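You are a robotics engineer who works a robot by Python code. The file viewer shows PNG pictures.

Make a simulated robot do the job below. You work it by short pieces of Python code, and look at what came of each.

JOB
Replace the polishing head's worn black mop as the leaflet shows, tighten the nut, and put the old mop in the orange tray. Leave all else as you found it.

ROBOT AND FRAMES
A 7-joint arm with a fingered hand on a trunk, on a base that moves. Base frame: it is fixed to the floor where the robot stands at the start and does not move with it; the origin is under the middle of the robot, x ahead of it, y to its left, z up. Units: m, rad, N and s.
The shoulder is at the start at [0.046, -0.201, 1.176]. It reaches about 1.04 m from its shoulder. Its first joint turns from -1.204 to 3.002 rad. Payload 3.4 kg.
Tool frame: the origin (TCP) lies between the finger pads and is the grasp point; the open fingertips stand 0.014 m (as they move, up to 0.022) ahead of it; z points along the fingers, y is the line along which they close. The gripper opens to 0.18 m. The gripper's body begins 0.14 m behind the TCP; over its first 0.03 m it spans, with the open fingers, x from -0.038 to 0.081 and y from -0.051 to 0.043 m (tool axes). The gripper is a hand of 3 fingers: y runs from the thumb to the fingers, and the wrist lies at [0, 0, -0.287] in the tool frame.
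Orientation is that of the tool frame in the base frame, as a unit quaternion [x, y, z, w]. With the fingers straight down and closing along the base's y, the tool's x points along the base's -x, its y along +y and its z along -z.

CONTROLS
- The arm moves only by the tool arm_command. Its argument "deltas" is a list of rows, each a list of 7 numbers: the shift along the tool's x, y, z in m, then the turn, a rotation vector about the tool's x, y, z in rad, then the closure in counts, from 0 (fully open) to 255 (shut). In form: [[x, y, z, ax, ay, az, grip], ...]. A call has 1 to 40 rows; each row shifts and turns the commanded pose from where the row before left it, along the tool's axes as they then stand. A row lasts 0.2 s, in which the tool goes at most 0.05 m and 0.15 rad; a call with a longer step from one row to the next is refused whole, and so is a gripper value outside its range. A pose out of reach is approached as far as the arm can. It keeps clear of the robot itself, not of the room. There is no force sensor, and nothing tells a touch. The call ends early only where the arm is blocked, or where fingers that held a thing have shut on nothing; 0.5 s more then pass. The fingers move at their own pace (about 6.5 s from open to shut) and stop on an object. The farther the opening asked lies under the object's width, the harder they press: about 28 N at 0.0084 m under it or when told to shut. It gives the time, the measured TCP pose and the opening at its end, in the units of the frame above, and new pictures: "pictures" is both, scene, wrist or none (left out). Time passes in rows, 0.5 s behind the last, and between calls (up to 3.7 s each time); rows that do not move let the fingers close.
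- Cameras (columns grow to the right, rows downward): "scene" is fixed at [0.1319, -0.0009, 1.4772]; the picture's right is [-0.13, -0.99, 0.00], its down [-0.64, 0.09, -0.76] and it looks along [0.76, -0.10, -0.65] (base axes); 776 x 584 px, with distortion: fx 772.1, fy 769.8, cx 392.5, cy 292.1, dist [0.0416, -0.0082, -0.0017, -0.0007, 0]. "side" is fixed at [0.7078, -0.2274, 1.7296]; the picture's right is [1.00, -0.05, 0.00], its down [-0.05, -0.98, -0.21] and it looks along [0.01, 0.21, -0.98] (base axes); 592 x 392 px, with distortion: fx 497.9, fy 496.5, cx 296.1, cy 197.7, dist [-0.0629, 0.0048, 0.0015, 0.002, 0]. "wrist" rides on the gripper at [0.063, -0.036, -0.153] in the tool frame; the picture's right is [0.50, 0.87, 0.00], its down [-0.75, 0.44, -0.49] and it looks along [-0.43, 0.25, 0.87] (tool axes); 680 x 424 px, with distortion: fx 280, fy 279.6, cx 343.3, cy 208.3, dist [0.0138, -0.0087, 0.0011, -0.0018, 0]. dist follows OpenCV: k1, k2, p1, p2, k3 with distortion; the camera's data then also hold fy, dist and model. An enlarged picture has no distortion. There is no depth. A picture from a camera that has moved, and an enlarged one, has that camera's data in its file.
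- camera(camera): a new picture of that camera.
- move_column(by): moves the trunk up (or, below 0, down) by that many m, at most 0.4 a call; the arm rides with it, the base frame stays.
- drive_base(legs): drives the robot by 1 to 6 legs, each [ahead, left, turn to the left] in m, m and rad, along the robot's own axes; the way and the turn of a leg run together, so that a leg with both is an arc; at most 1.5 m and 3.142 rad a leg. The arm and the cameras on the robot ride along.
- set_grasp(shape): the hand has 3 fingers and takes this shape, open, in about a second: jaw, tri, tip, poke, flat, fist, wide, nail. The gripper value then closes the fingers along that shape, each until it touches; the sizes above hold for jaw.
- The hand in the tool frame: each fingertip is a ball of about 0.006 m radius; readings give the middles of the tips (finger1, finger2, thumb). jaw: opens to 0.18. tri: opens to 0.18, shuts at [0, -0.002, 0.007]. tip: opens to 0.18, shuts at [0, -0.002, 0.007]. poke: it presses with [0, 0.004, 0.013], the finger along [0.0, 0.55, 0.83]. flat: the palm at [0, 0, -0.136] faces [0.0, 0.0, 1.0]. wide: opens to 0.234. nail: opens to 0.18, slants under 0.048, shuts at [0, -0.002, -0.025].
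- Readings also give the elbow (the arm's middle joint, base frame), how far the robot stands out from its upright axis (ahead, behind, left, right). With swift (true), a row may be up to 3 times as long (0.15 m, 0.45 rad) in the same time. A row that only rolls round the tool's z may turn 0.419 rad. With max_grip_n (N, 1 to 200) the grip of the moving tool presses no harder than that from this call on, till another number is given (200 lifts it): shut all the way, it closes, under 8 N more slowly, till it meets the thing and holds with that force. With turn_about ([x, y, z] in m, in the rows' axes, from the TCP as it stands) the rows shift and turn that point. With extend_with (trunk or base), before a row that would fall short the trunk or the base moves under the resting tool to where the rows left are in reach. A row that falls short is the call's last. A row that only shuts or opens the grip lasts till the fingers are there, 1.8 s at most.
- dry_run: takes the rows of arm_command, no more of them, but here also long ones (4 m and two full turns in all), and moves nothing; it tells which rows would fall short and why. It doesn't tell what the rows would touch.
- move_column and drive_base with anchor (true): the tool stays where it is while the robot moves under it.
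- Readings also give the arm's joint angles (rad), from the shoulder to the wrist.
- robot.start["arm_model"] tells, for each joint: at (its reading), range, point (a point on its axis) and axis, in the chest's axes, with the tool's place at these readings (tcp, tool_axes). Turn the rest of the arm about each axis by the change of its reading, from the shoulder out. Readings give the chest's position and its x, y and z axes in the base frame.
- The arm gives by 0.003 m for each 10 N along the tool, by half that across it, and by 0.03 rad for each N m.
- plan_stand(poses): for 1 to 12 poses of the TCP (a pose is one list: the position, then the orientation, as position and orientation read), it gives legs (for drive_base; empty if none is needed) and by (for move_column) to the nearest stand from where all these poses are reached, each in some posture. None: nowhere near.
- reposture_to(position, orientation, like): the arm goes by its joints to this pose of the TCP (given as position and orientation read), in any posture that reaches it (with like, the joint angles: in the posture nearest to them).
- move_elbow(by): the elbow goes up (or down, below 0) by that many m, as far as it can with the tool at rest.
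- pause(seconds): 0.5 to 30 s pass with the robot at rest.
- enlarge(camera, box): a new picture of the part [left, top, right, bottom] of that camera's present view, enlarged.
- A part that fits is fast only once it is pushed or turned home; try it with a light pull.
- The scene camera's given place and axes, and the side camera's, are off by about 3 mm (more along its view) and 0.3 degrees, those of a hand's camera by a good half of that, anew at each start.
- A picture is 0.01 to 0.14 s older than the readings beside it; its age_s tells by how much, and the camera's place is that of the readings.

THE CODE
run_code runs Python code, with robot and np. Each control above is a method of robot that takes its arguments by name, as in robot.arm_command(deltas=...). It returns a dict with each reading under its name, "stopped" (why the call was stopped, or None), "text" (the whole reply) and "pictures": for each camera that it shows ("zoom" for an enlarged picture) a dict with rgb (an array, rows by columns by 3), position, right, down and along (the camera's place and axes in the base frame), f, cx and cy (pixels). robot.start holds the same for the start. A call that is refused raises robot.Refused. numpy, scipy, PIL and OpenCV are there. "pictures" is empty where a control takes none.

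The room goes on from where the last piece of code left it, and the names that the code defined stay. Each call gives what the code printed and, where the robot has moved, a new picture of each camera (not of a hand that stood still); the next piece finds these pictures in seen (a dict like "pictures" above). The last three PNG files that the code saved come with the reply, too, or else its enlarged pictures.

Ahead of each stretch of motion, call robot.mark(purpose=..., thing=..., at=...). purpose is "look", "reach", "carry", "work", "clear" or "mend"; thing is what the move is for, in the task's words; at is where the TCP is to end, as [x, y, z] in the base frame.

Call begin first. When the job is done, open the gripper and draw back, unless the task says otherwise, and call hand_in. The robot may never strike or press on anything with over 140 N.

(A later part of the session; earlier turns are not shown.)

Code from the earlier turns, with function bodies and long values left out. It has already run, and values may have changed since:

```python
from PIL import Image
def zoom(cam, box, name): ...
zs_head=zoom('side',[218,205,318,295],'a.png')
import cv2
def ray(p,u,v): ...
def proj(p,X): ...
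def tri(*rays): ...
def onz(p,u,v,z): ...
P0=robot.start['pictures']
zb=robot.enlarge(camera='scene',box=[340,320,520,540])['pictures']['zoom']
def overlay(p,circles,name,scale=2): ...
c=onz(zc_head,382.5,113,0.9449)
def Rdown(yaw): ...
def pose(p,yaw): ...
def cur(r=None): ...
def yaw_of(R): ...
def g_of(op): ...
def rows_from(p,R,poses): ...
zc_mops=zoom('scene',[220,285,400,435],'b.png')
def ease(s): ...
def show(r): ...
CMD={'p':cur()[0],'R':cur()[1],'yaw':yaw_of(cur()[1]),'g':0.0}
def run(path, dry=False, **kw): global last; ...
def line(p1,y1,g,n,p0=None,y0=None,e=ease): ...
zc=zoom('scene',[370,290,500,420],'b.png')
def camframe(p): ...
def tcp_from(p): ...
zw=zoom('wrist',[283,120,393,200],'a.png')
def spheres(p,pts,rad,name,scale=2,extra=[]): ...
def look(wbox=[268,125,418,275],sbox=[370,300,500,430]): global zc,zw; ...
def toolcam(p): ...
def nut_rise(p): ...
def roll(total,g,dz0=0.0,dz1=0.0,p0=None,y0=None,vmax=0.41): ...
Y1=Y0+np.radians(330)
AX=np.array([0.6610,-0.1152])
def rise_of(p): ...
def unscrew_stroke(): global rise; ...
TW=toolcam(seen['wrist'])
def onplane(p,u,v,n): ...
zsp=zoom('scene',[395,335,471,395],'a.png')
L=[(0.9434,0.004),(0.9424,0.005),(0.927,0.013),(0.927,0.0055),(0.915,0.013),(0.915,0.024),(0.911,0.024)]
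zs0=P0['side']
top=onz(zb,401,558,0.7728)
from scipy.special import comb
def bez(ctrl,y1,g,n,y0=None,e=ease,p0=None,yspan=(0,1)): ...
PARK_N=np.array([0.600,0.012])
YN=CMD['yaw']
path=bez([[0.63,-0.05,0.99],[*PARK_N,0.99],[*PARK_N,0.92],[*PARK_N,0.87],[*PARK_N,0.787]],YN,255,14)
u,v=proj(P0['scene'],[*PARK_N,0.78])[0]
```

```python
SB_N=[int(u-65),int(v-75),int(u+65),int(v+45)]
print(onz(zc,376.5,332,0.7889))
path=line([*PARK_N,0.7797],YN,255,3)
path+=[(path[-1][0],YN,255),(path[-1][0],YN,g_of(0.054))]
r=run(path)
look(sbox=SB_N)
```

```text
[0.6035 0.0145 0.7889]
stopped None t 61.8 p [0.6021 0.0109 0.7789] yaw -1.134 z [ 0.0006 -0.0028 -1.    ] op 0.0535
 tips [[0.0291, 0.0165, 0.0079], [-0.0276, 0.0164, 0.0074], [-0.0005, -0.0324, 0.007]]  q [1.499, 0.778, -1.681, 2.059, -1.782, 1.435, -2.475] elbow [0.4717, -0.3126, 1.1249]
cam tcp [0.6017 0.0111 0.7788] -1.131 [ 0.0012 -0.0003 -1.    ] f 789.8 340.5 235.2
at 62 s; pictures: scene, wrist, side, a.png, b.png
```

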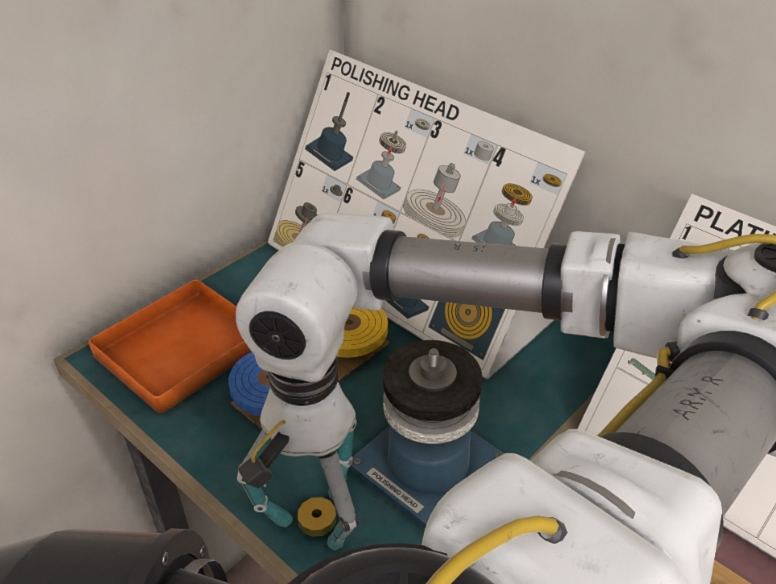

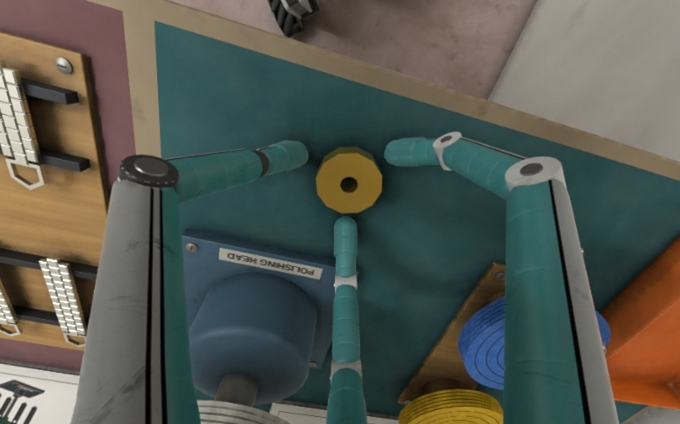

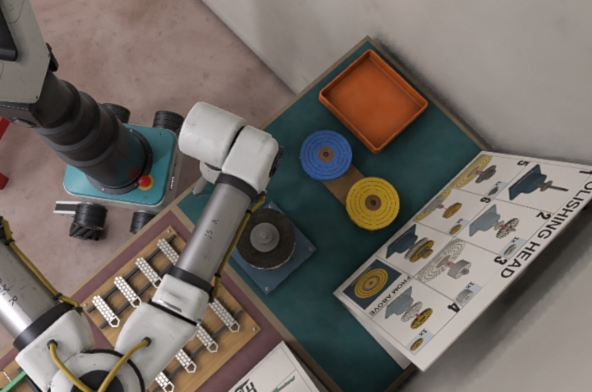

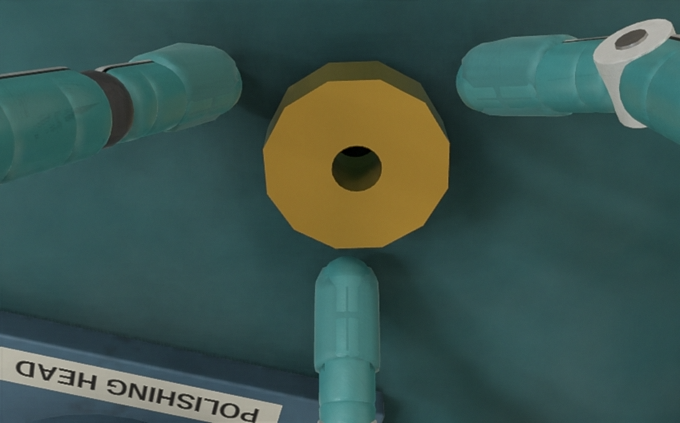

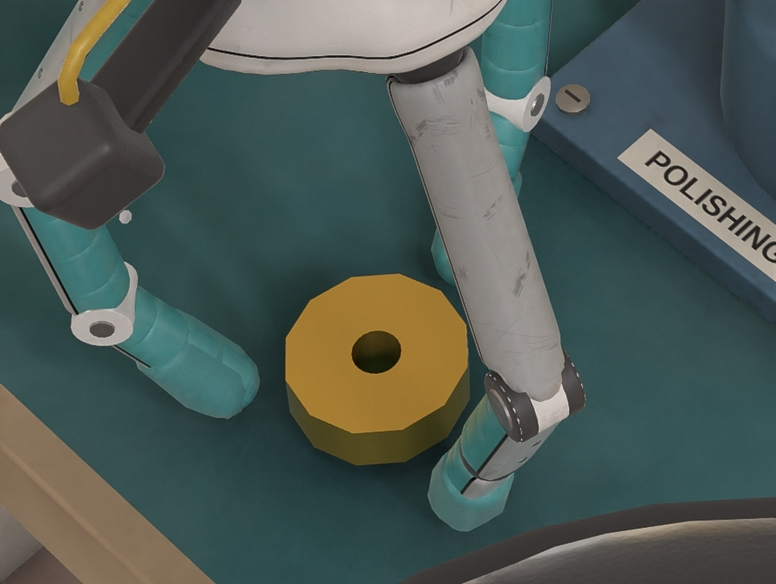

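```python
zw_nutpark,zc_nutpark=zw,zc
NUT_PARK_CMD=CMD['p'].copy()
ZF=0.9278
YF=Y1-np.radians(30)
robot.mark(purpose='reach',thing='flange',at=[*map(float,AX),ZF])
path=bez([[*PARK_N,0.86],[*PARK_N,0.93],[*PARK_N,1.0],[0.62,-0.03,1.03],[*AX,1.03],[*AX,0.99],[*AX,0.955]],YF,lambda u:g_of(0.054) if u<0.12 else g_of(0.04),13,e=lambda s:ease(s*0.92)/ease(0.92),yspan=(0.4,1))
path+=[(np.array([*AX,z]),YF,g_of(0.04)) for z in (0.943,0.934,0.9295,ZF)]
for q in path: print(q[0],np.linalg.norm(q[0][:2]-AX))
r=run(path)
SB=[370,300,500,430]
look()
```

```text
[0.6    0.012  0.7849] 0.14107032392704205
[0.6    0.012  0.7996] 0.14106776539831753
[0.6   0.012 0.822] 0.14101713277946795
[0.6002 0.0116 0.8508] 0.1406452011229477
[0.6009 0.0102 0.8843] 0.13906229286663263
[0.6029 0.0058 0.9207] 0.13424413282856112
[ 0.608  -0.0047  0.9572] 0.12260393510064449
[ 0.6177 -0.0249  0.9882] 0.10012842803241126
[ 0.6316 -0.0539  1.0059] 0.06795935473362913
[ 0.6462 -0.0843  1.0069] 0.03426495525883708
[ 0.6569 -0.1068  0.9921] 0.009365412423226764
[ 0.6607 -0.1145  0.9707] 0.0007352571507064245
[ 0.661  -0.1152  0.955 ] 0.0
[ 0.661  -0.1152  0.943 ] 0.0
[ 0.661  -0.1152  0.934 ] 0.0
[ 0.661  -0.1152  0.9295] 0.0
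[ 0.661  -0.1152  0.9278] 0.0
stopped None t 65.6 p [ 0.663  -0.1169  0.9287] yaw -1.654 z [ 0.0043  0.0012 -1.    ] op 0.0408
 tips [[0.0226, 0.0125, 0.0077], [-0.0239, 0.0141, 0.0066], [-0.0005, -0.027, 0.007]]  q [1.728, 1.0, -1.55, 1.869, -1.517, 1.635, -2.389] elbow [0.4061, -0.3584, 1.193]
cam tcp [ 0.6625 -0.1155  0.9286] -1.653 [ 0.0046  0.002  -1.    ] f 789.8 340.5 235.2
at 66 s; pictures: scene, wrist, side, a.png, b.png
```

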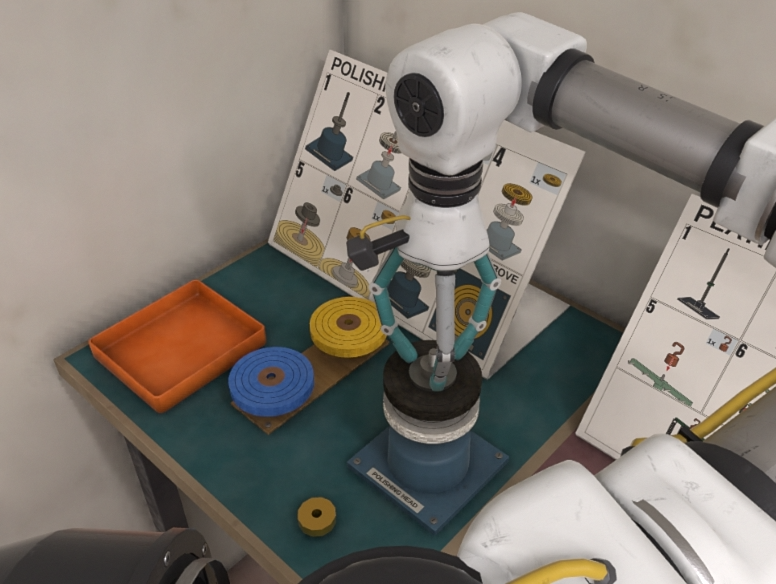

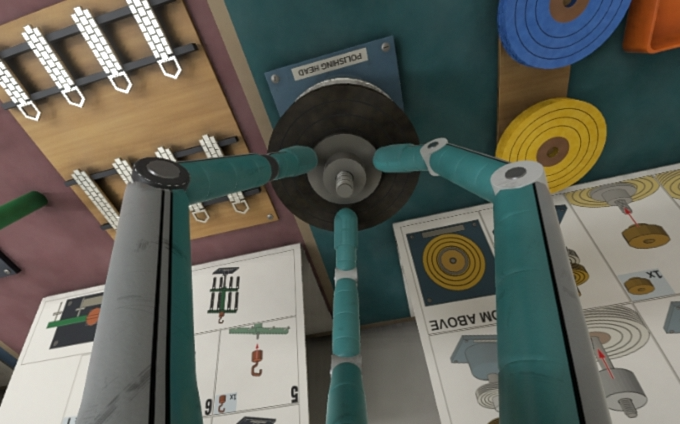

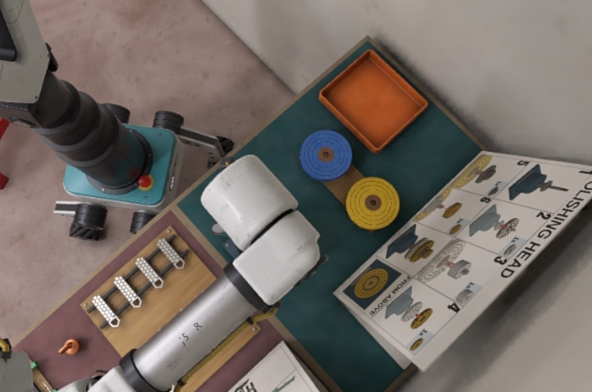

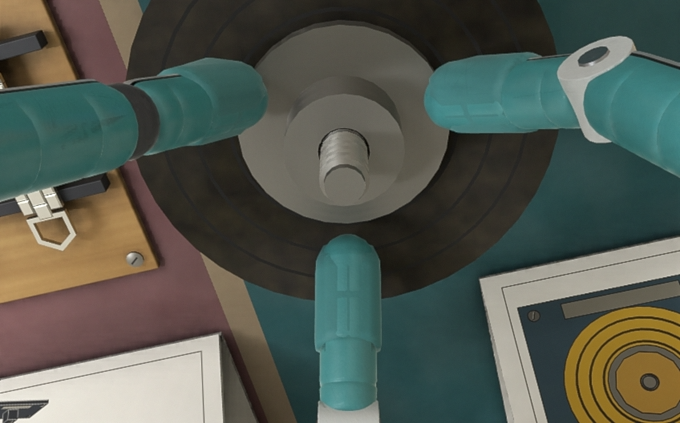

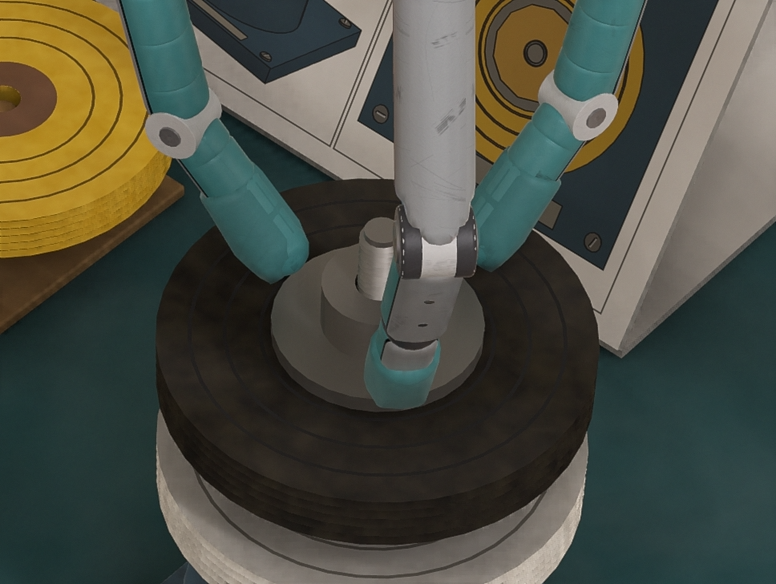

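```python
WB=[303,140,388,205]
zf=zoom('wrist',WB,'a.png'); T=toolcam(zf)
Tz=toolcam(zw)
for z in (0.002,0.003,0.004,0.005): print(onz(Tz,345,152.5,z), onz(Tz,344,186,z-0.0164), np.linalg.norm(onz(Tz,286,152,z)-onz(Tz,404.5,152,z))/2)
z=0.004; cc=onz(Tz,345,152.5,z)
overlay(T,[([cc[0],cc[1],z+dz],rr) for dz,rr in [(-0.0164,0.004),(0,0.0055),(0,0.013),(0.012,0.024)]],'a.png')
```

```text
a.png {'position': array([ 0.6327, -0.0512,  1.0813]), 'right': array([0.9042, 0.427 , 0.0033]), 'down': array([ 0.3704, -0.7884,  0.4913]), 'along': array([ 0.2123, -0.443 , -0.871 ]), 'f': 1820.8, 'cx': 325.5, 'cy': 445.0, 'age_s': 0.031, 'rgb': (423, 680, 3)}
[ 0.0018 -0.002   0.002 ] [ 0.0019 -0.0021 -0.0144] 0.012613950103315416
[ 0.0014 -0.0018  0.003 ] [ 0.0015 -0.0018 -0.0134] 0.012695480509350637
[ 0.001  -0.0016  0.004 ] [ 0.0011 -0.0016 -0.0124] 0.012777010915385861
[ 0.0007 -0.0014  0.005 ] [ 0.0006 -0.0014 -0.0114] 0.012858541321421085
at 66 s; pictures: a.png
```

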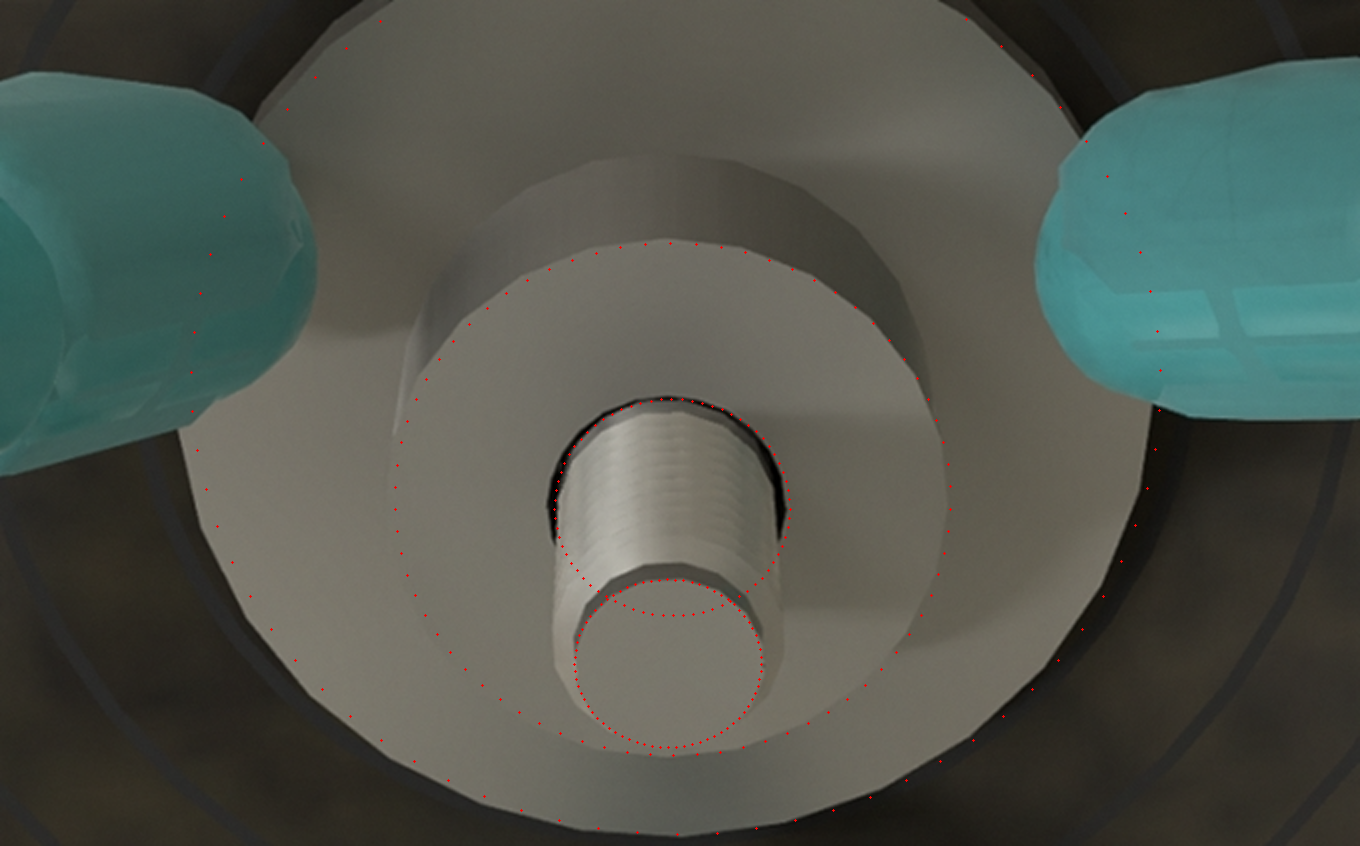

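```python
d=Rdown(YF).apply([0.001,-0.0018,0.0008]); print(d)
PF=CMD['p']+d
robot.mark(purpose='reach',thing='flange',at=list(map(float,PF)))
r=run([(PF,YF,g_of(0.035)),(PF,YF,255)],max_grip_n=9)
look()
zf=zoom('wrist',WB,'c.png')
```

```text
[-0.0017  0.0012 -0.0008]
stopped None t 67.2 p [ 0.6611 -0.1167  0.9261] yaw -1.654 z [ 0.0028 -0.0001 -1.    ] op 0.0238
 tips [[0.0149, 0.0095, 0.0056], [-0.0132, 0.0087, 0.0072], [0.0, -0.0157, 0.0072]]  q [1.724, 1.002, -1.55, 1.878, -1.52, 1.632, -2.382] elbow [0.4038, -0.3577, 1.1956]
cam tcp [ 0.6588 -0.1145  0.9265] -1.652 [ 0.0048 -0.0001 -1.    ] f 789.8 340.5 235.2
c.png {'position': array([ 0.629 , -0.0499,  1.0791]), 'right': array([0.9039, 0.4277, 0.0026]), 'down': array([ 0.371, -0.787,  0.493]), 'along': array([ 0.2128, -0.4447, -0.8701]), 'f': 1820.8, 'cx': 325.5, 'cy': 445.0, 'age_s': 0.044, 'rgb': (423, 680, 3)}
at 67 s; pictures: scene, wrist, side, a.png, b.png, c.png
```

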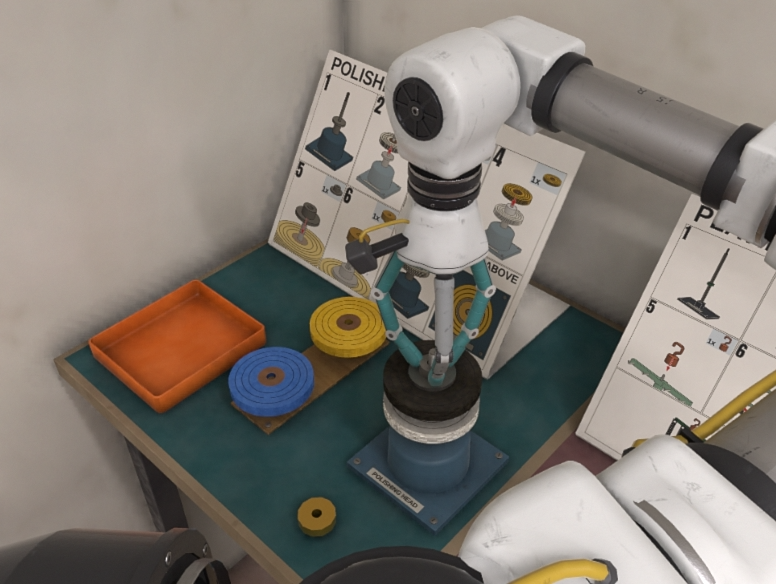

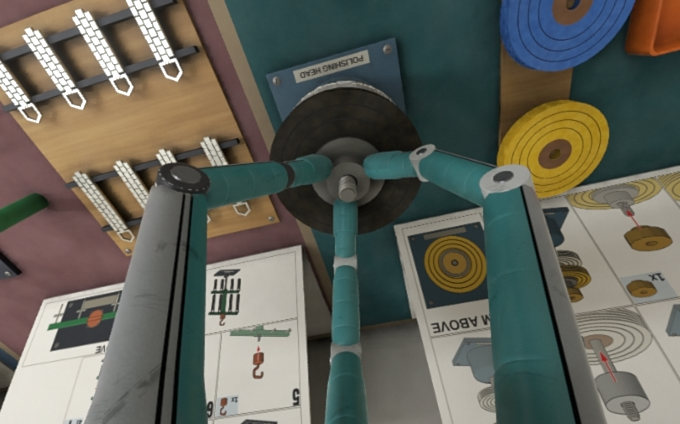

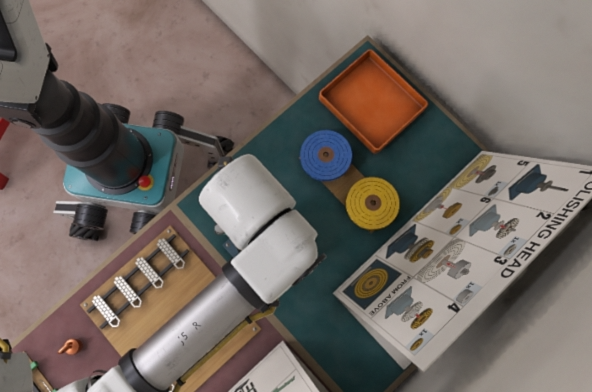

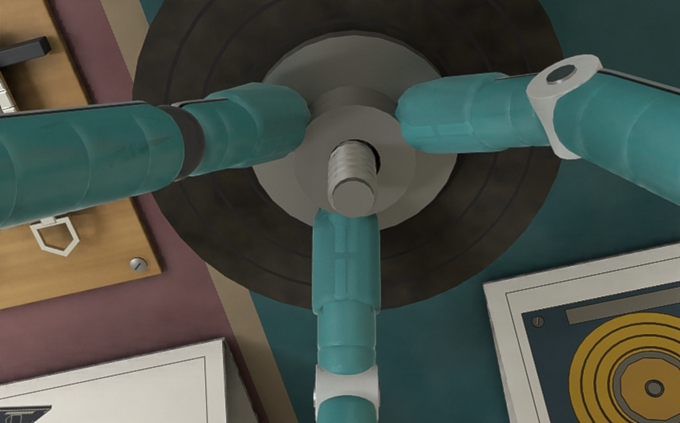

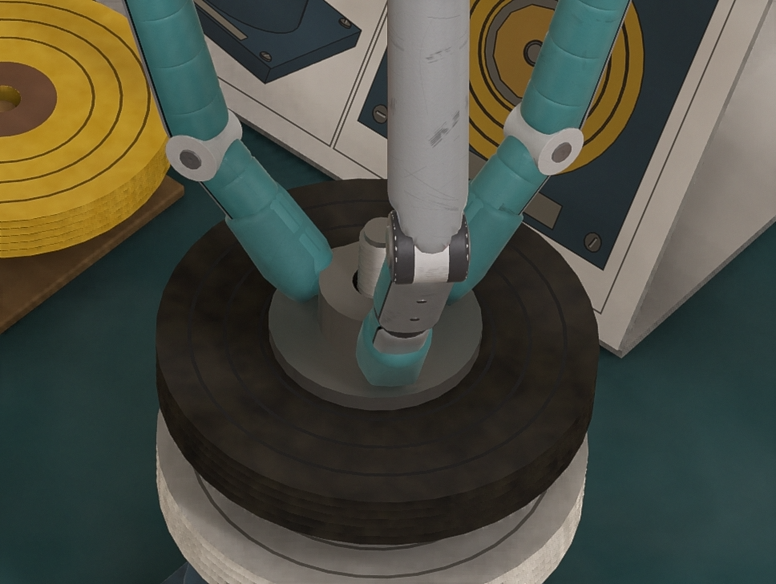

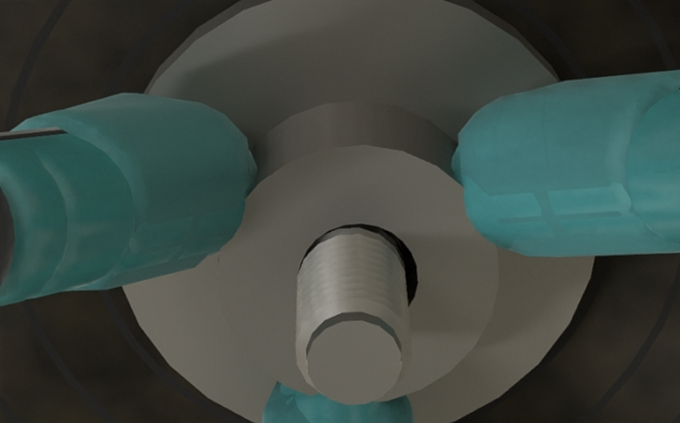

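```python
zf_on=zf
PARK_F=np.array([0.668,0.058])
robot.mark(purpose='carry',thing='flange',at=[*map(float,PARK_F),0.780])
PF2=PF+np.array([-0.00045,-0.0002,0])
r=run(line(PF2+[0,0,0.048],YF,255,8,p0=PF2))
look(sbox=[370,280,500,410])
zf=zoom('wrist',WB,'c.png')
```

```text
stopped None t 69.2 p [ 0.6598 -0.1138  0.9746] yaw -1.654 z [ 0.0043  0.0012 -1.    ] op 0.0231
 tips [[0.0159, 0.0094, 0.0056], [-0.0133, 0.0086, 0.0076], [-0.0002, -0.0152, 0.0057]]  q [1.785, 0.99, -1.503, 1.861, -1.459, 1.716, -2.379] elbow [0.405, -0.3565, 1.2068]
cam tcp [ 0.6597 -0.1137  0.9754] -1.652 [ 0.0068  0.0004 -1.    ] f 789.8 340.5 235.2
c.png {'position': array([ 0.6295, -0.0492,  1.1279]), 'right': array([0.9037, 0.428 , 0.0046]), 'down': array([ 0.3702, -0.7871,  0.4933]), 'along': array([ 0.2148, -0.4441, -0.8698]), 'f': 1820.8, 'cx': 325.5, 'cy': 445.0, 'age_s': 0.04, 'rgb': (423, 680, 3)}
at 69 s; pictures: scene, wrist, side, a.png, b.png, c.png
```

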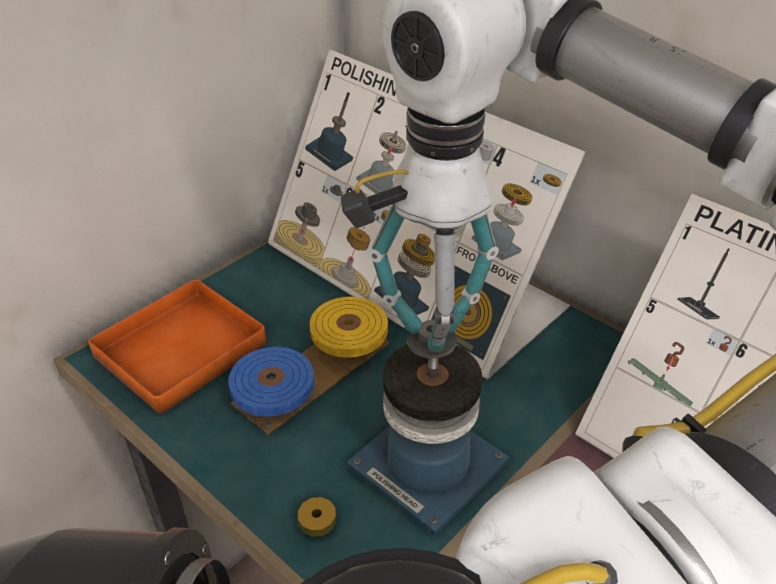

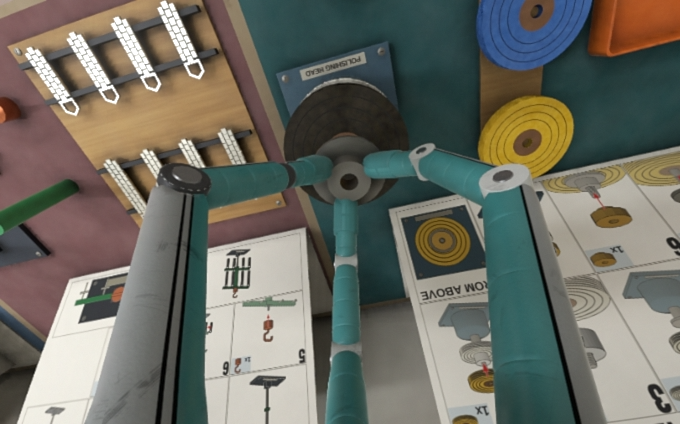

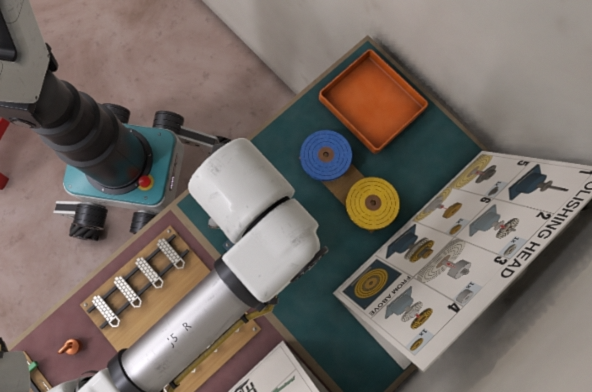

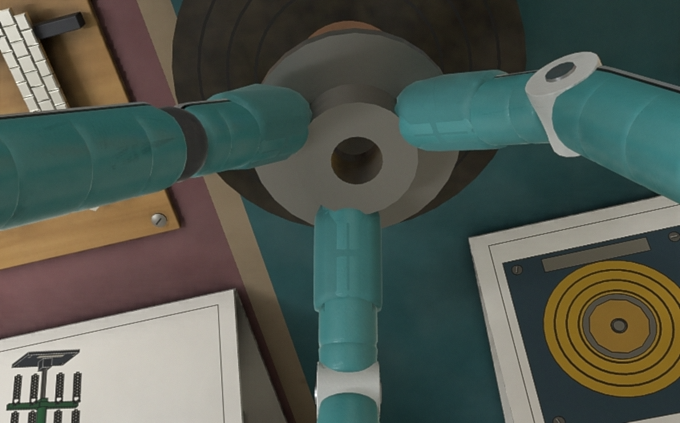

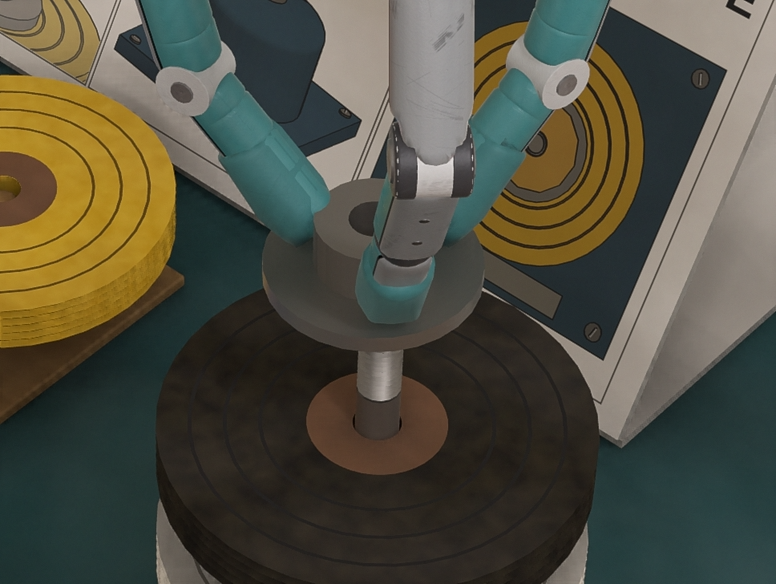

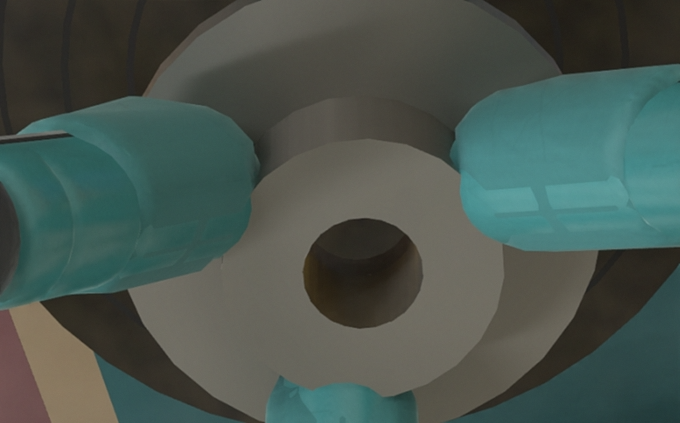

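```python
print('board',onz(zc_mops,82,457,0.769),onz(zc_mops,226,574,0.769))
path=bez([[0.662,-0.05,0.985],[*PARK_F,0.99],[*PARK_F,0.91],[*PARK_F,0.86],[*PARK_F,0.785]],YF,255,14)
path+=[(np.array([*PARK_F,z]),YF,255) for z in (0.7822,0.7803,0.7803)]
path+=[(path[-1][0],YF,g_of(0.042))]
for q in path[:9]: print(q[0],np.linalg.norm(q[0][:2]-AX))
r=run(path)
u,v=proj(P0['scene'],[*PARK_F,0.78])[0]
SB_F=[int(u-65),int(v-75),int(u+65),int(v+45)]
look(sbox=SB_F)
```

```text
board [0.7816 0.1089 0.769 ] [0.7286 0.0648 0.769 ]
[ 0.6591 -0.1096  0.9757] 0.005877487199256779
[ 0.6597 -0.0967  0.9773] 0.01851104987012948
[ 0.6607 -0.0768  0.9789] 0.03839669553734278
[ 0.6621 -0.0512  0.9788] 0.06396476532715546
[ 0.6637 -0.0218  0.9745] 0.09339792711564214
[0.6653 0.0083 0.9625] 0.12359699771287201
[0.6667 0.0335 0.9401] 0.14883822230189278
[0.6675 0.0487 0.9099] 0.1640232770190741
[0.6679 0.0553 0.878 ] 0.17063341535893298
stopped None t 73.8 p [0.6692 0.0586 0.7803] yaw -1.654 z [ 0.0043  0.0012 -1.    ] op 0.0432
 tips [[0.0235, 0.0135, 0.0067], [-0.0228, 0.0134, 0.0072], [0.0005, -0.0269, 0.0073]]  q [1.52, 0.588, -1.679, 1.834, -1.738, 1.424, -1.995] elbow [0.5241, -0.2591, 1.1307]
cam tcp [0.6689 0.0583 0.7795] -1.653 [ 0.0067 -0.0003 -1.    ] f 789.8 340.5 235.2
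at 74 s; pictures: scene, wrist, side, a.png, b.png
```

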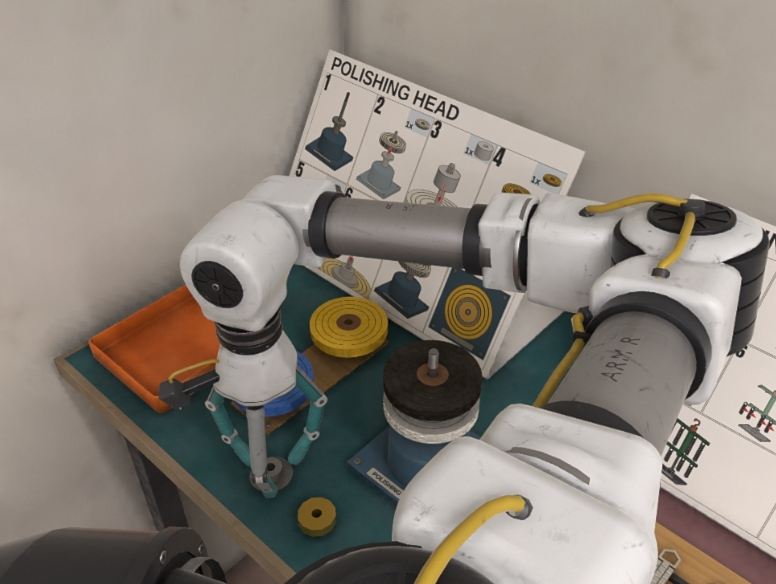

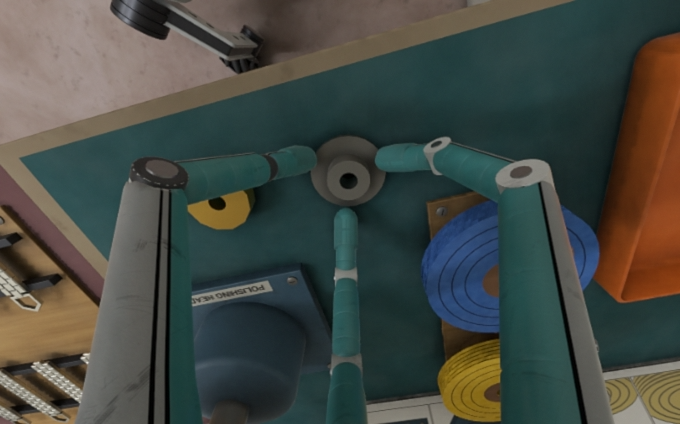

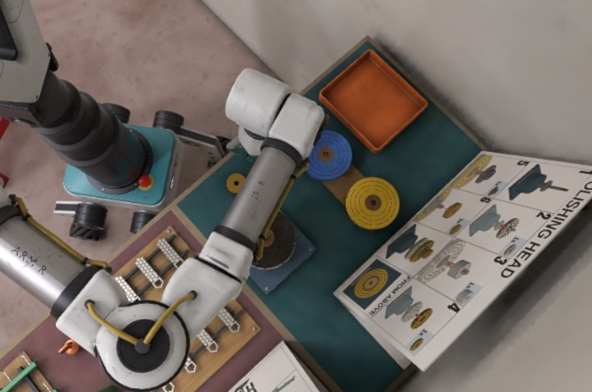

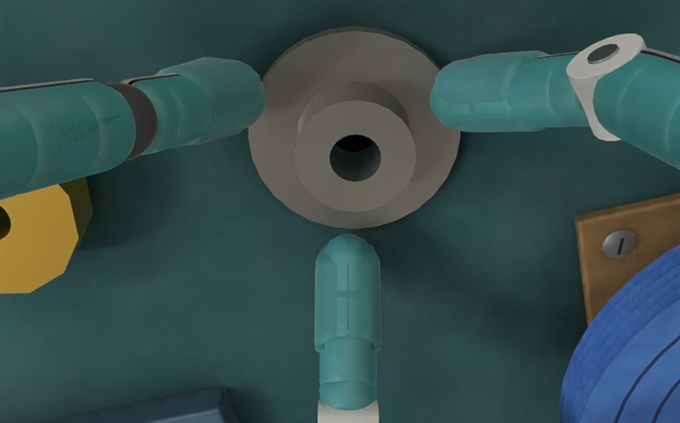

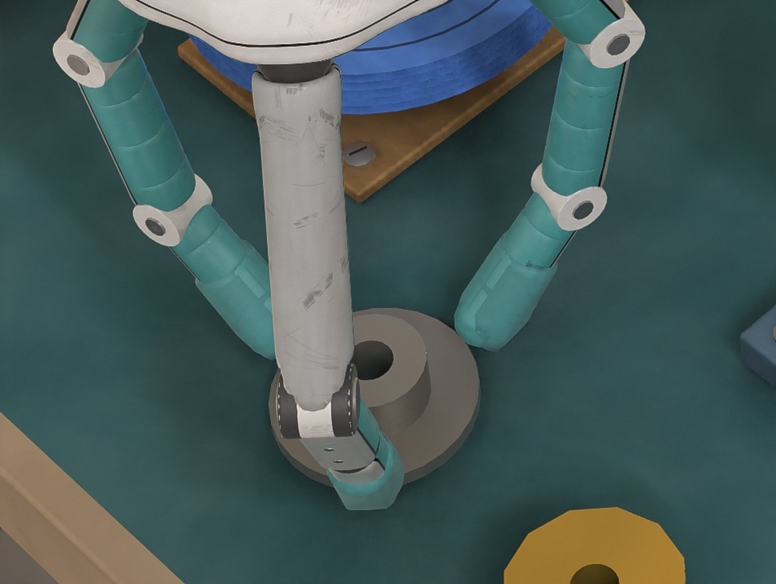

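```python
zw_flpark,zc_flpark=zw,zc
FL_PARK_CMD=CMD['p'].copy()
AX2=np.array([0.6592,-0.1152])
YM=Y1-np.radians(45)
ZM=0.9098
robot.mark(purpose='reach',thing='worn black mop',at=[*map(float,AX2),ZM])
GM=g_of(0.118)
path=bez([[*PARK_F,0.86],[*PARK_F,0.93],[*PARK_F,1.0],[0.664,-0.02,1.02],[*AX2,1.02],[*AX2,0.985],[*AX2,0.945]],YM,lambda u:g_of(0.042) if u<0.03 else GM,15,e=lambda s:ease(s*0.92)/ease(0.92),yspan=(0.3,1))
path+=[(np.array([*AX2,z]),YM,GM) for z in (0.931,0.920,0.913,ZM)]
for q in path[5:15]: print(q[0],np.linalg.norm(q[0][:2]-AX))
r=run(path)
WM=[223,90,463,260]
look(wbox=WM,sbox=[350,290,520,440])
```

```text
[0.6677 0.0529 0.898 ] 0.1682736602915408
[0.6673 0.0442 0.9307] 0.1595582438459137
[0.6664 0.0271 0.9612] 0.1424471323170924
[0.6651 0.001  0.9845] 0.11622699971556943
[ 0.6635 -0.0306  0.9978] 0.08467325309130086
[ 0.6619 -0.0626  1.0012] 0.05256591584651161
[ 0.6604 -0.0911  0.9948] 0.024137272310994815
[ 0.6595 -0.1095  0.9781] 0.005872021911824299
[ 0.6592 -0.1148  0.9589] 0.0018234261129495975
[ 0.6592 -0.1152  0.945 ] 0.0018000000000000238
stopped None t 78.2 p [ 0.66   -0.1149  0.9094] yaw -1.915 z [ 0.0012 -0.0016 -1.    ] op 0.1157
 tips [[0.057, 0.0326, 0.0066], [-0.056, 0.0332, 0.0071], [-0.0002, -0.0651, 0.0077]]  q [1.703, 1.005, -1.566, 1.883, -1.541, 1.606, -2.121] elbow [0.4029, -0.359, 1.187]
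cam tcp [ 0.6608 -0.1146  0.9083] -1.914 [ 0.0037 -0.0008 -1.    ] f 696.7 340.0 294.6
at 78 s; pictures: scene, wrist, side, a.png, b.png
```

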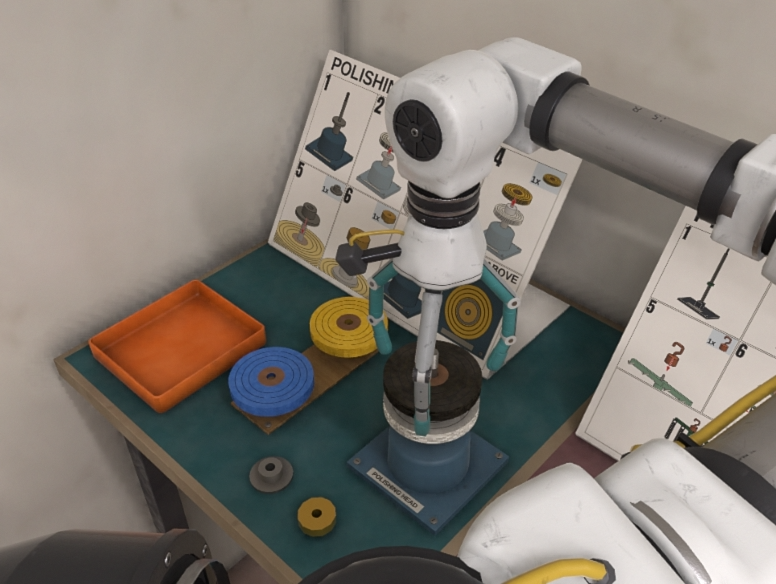

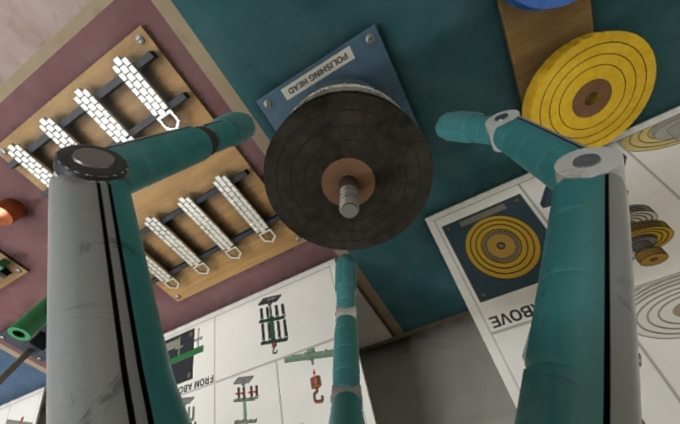

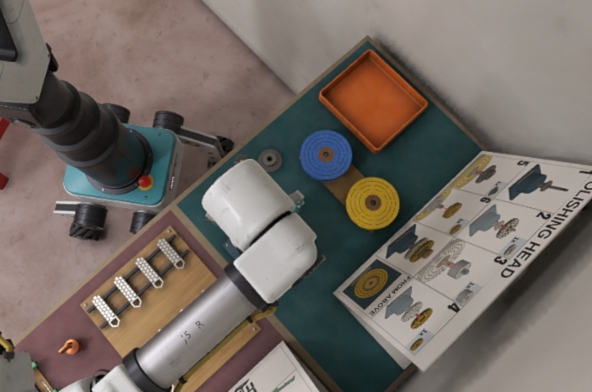

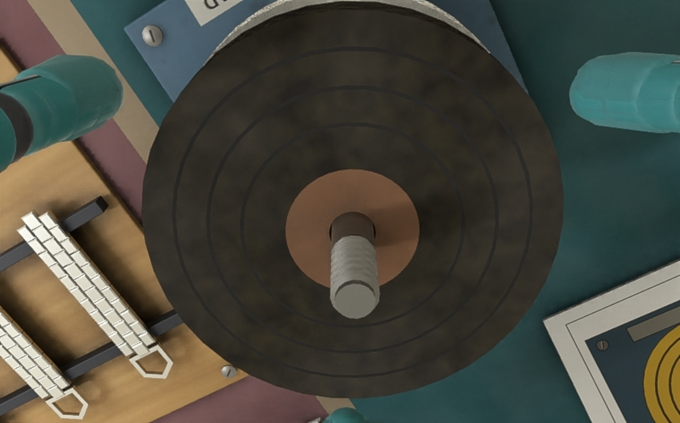

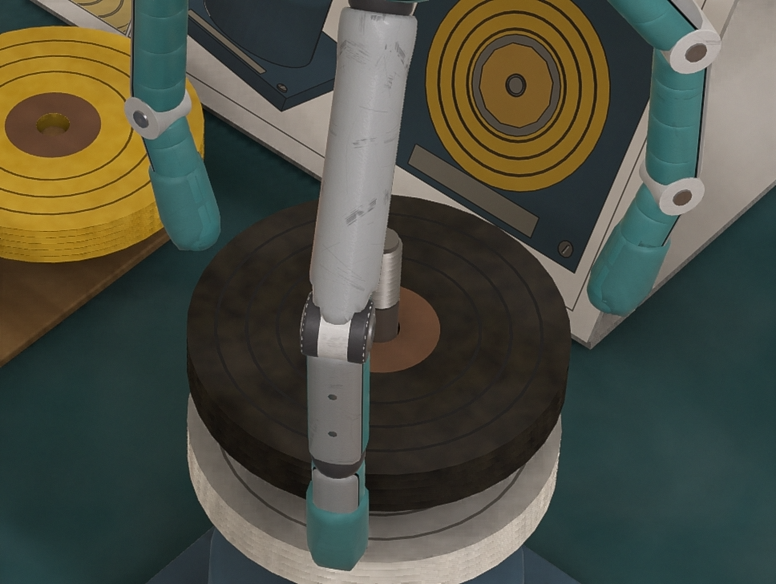

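```python
Tz=toolcam(zw)
for z in (0.0,0.001,0.002,0.003): print(onz(Tz,352.5,232,z), onz(Tz,354.5,301,z-0.0324), np.linalg.norm(onz(Tz,142,205,z)-onz(Tz,563.5,203,z))/2)
z=0.002; cc=onz(Tz,352.5,232,z)
overlay(Tz,[([cc[0],cc[1],z+dz],rr) for dz,rr in [(-0.0324,0.004),(0,0.0055),(0,0.016),(0,0.05)]],'a.png')
zt=zoom('side',[310,42,440,160],'b.png')
Image.fromarray(cv2.resize(np.ascontiguousarray(zt['rgb']),None,fx=2,fy=2,interpolation=cv2.INTER_CUBIC)).save('b.png')
zt2=zoom('scene',[80,270,280,420],'c.png')
```

```text
[0.0013 0.0007 0.    ] [ 0.0013  0.0012 -0.0324] 0.04952518214519252
[0.0009 0.0009 0.001 ] [ 0.0008  0.0015 -0.0314] 0.04984948092536923
[0.0005 0.0012 0.002 ] [ 0.0003  0.0018 -0.0304] 0.05017377970554593
[0.0001 0.0014 0.003 ] [-0.0003  0.0021 -0.0294] 0.050498078485722644
b.png {'position': array([ 0.7078, -0.2274,  1.7296]), 'right': array([ 0.9987, -0.0518,  0.    ]), 'down': array([-0.0506, -0.9761, -0.2111]), 'along': array([ 0.0109,  0.2108, -0.9775]), 'f': 1625.5, 'cx': 35.9, 'cy': 516.0, 'age_s': 0.021, 'rgb': (393, 592, 3)}
c.png {'position': array([ 0.1319, -0.0009,  1.4772]), 'right': array([-0.1336, -0.991 ,  0.    ]), 'down': array([-0.64  ,  0.0862, -0.7635]), 'along': array([ 0.7567, -0.102 , -0.6458]), 'f': 2999.5, 'cx': 1208.6, 'cy': 85.7, 'age_s': 0.035, 'rgb': (584, 776, 3)}
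at 78 s; pictures: a.png, b.png, c.png
```

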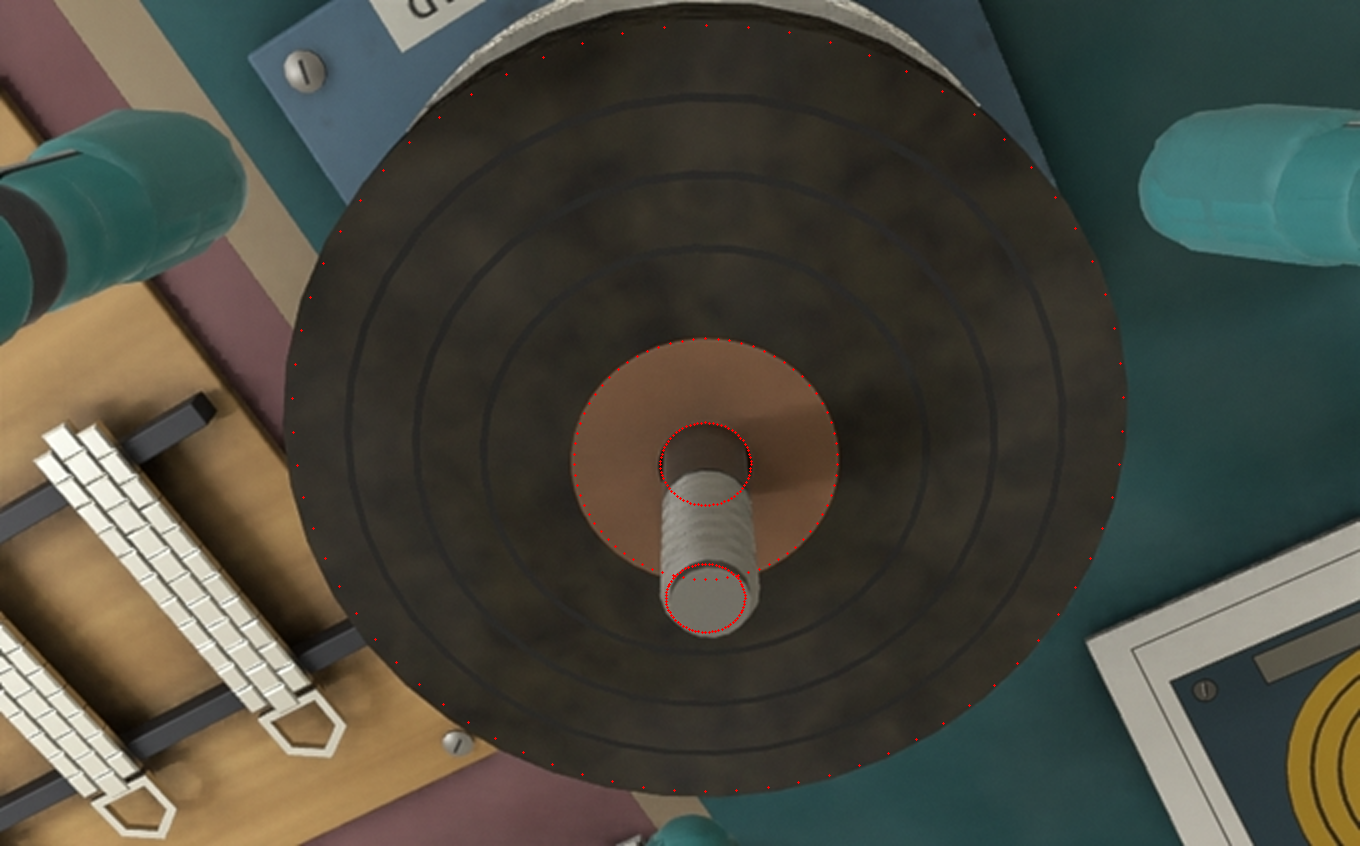

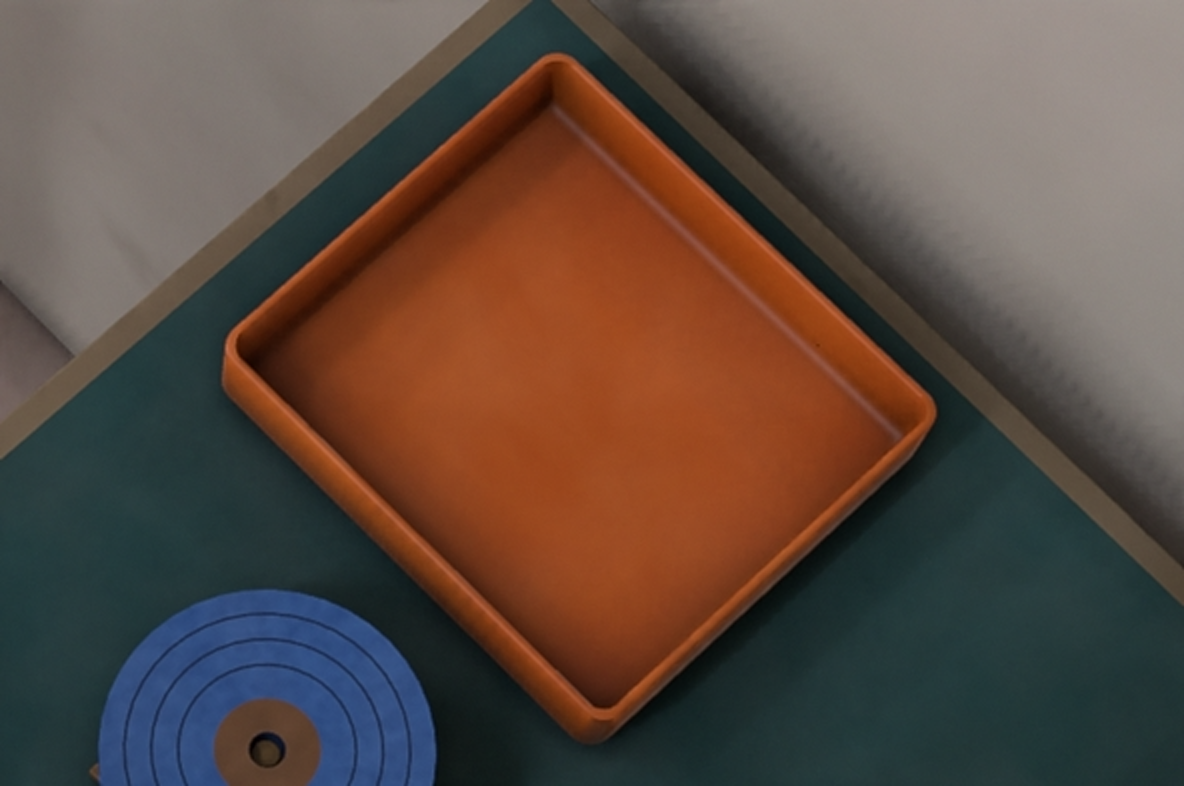

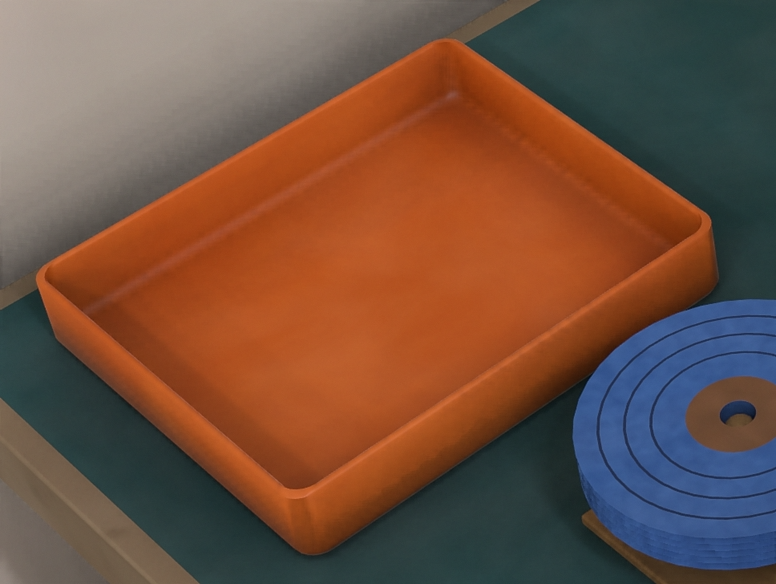

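```python
e1=np.array([np.cos(np.radians(39.7)),np.sin(np.radians(39.7))]); e2=np.array([e1[1],-e1[0]])
for uv in [(246,333),(543,74),(572,72),(919,402),(918,425),(612,702),(592,702),(243,360)]:
    X=onz(zt,uv[0]/2,uv[1]/2,0.794); print(X,X[:2]@e1,X[:2]@e2)
for uv in [(55,262),(432,48),(462,48),(698,210),(695,232),(310,487),(283,486),(50,282)]:
    X=onz(zt2,uv[0],uv[1],0.794); print(X,X[:2]@e1,X[:2]@e2)
PM=CMD['p']+[0,0,-0.0007]
robot.mark(purpose='reach',thing='worn black mop',at=list(map(float,PM)))
r=run([(PM,YM,g_of(0.11)),(PM,YM,255)],max_grip_n=10)
look(wbox=WM,sbox=[350,290,520,440])
zf=zoom('wrist',[303,155,388,220],'c.png')
```

```text
[0.7834 0.1921 0.794 ] 0.7254106160272281 0.3526235998563559
[0.8821 0.2744 0.794 ] 0.8540134355220524 0.3523484651181353
[0.8913 0.2746 0.794 ] 0.8612002786010587 0.3580386199362253
[0.9885 0.1586 0.794 ] 0.8618639185730206 0.5093374354879677
[0.9874 0.1512 0.794 ] 0.8562278236517866 0.5143880289772521
[0.8859 0.0674 0.794 ] 0.7246692347327136 0.5140014610489635
[0.8799 0.0677 0.794 ] 0.7202424961197587 0.5099209988304644
[0.7819 0.1832 0.794 ] 0.7186068098490687 0.3584921411935401
[0.894  0.2802 0.794 ] 0.8668626690468147 0.3554688538981269
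[0.9903 0.1639 0.794 ] 0.8666381503703926 0.5064281874047682
[0.9888 0.1533 0.794 ] 0.8587351843846114 0.5137009540756695
[0.8912 0.07   0.794 ] 0.7303985591983272 0.5154527609381523
[0.8804 0.071  0.794 ] 0.7227652133523497 0.5077601092618036
[0.7814 0.1877 0.794 ] 0.7211057063320553 0.35478145975535835
[0.783  0.1958 0.794 ] 0.727502165684585 0.34944857965060466
[0.8845 0.2804 0.794 ] 0.8595991634230756 0.3492702420920998
stopped None t 79.7 p [ 0.6601 -0.1153  0.9104] yaw -1.915 z [ 0.0012 -0.0016 -1.    ] op 0.0926
 tips [[0.0474, 0.0275, 0.0072], [-0.0462, 0.0257, 0.0069], [-0.0006, -0.0508, 0.007]]  q [1.705, 1.005, -1.564, 1.883, -1.539, 1.607, -2.121] elbow [0.4029, -0.359, 1.187]
cam tcp [ 0.6591 -0.1151  0.9108] -1.915 [ 0.0026  0.0005 -1.    ] f 696.7 340.0 294.6
c.png {'position': array([ 0.6473, -0.0452,  1.0635]), 'right': array([0.9839, 0.1786, 0.001 ]), 'down': array([ 0.1552, -0.8572,  0.4911]), 'along': array([ 0.0885, -0.483 , -0.8711]), 'f': 1820.8, 'cx': 325.5, 'cy': 347.2, 'age_s': 0.016, 'rgb': (423, 680, 3)}
at 80 s; pictures: scene, wrist, side, a.png, b.png, c.png
```

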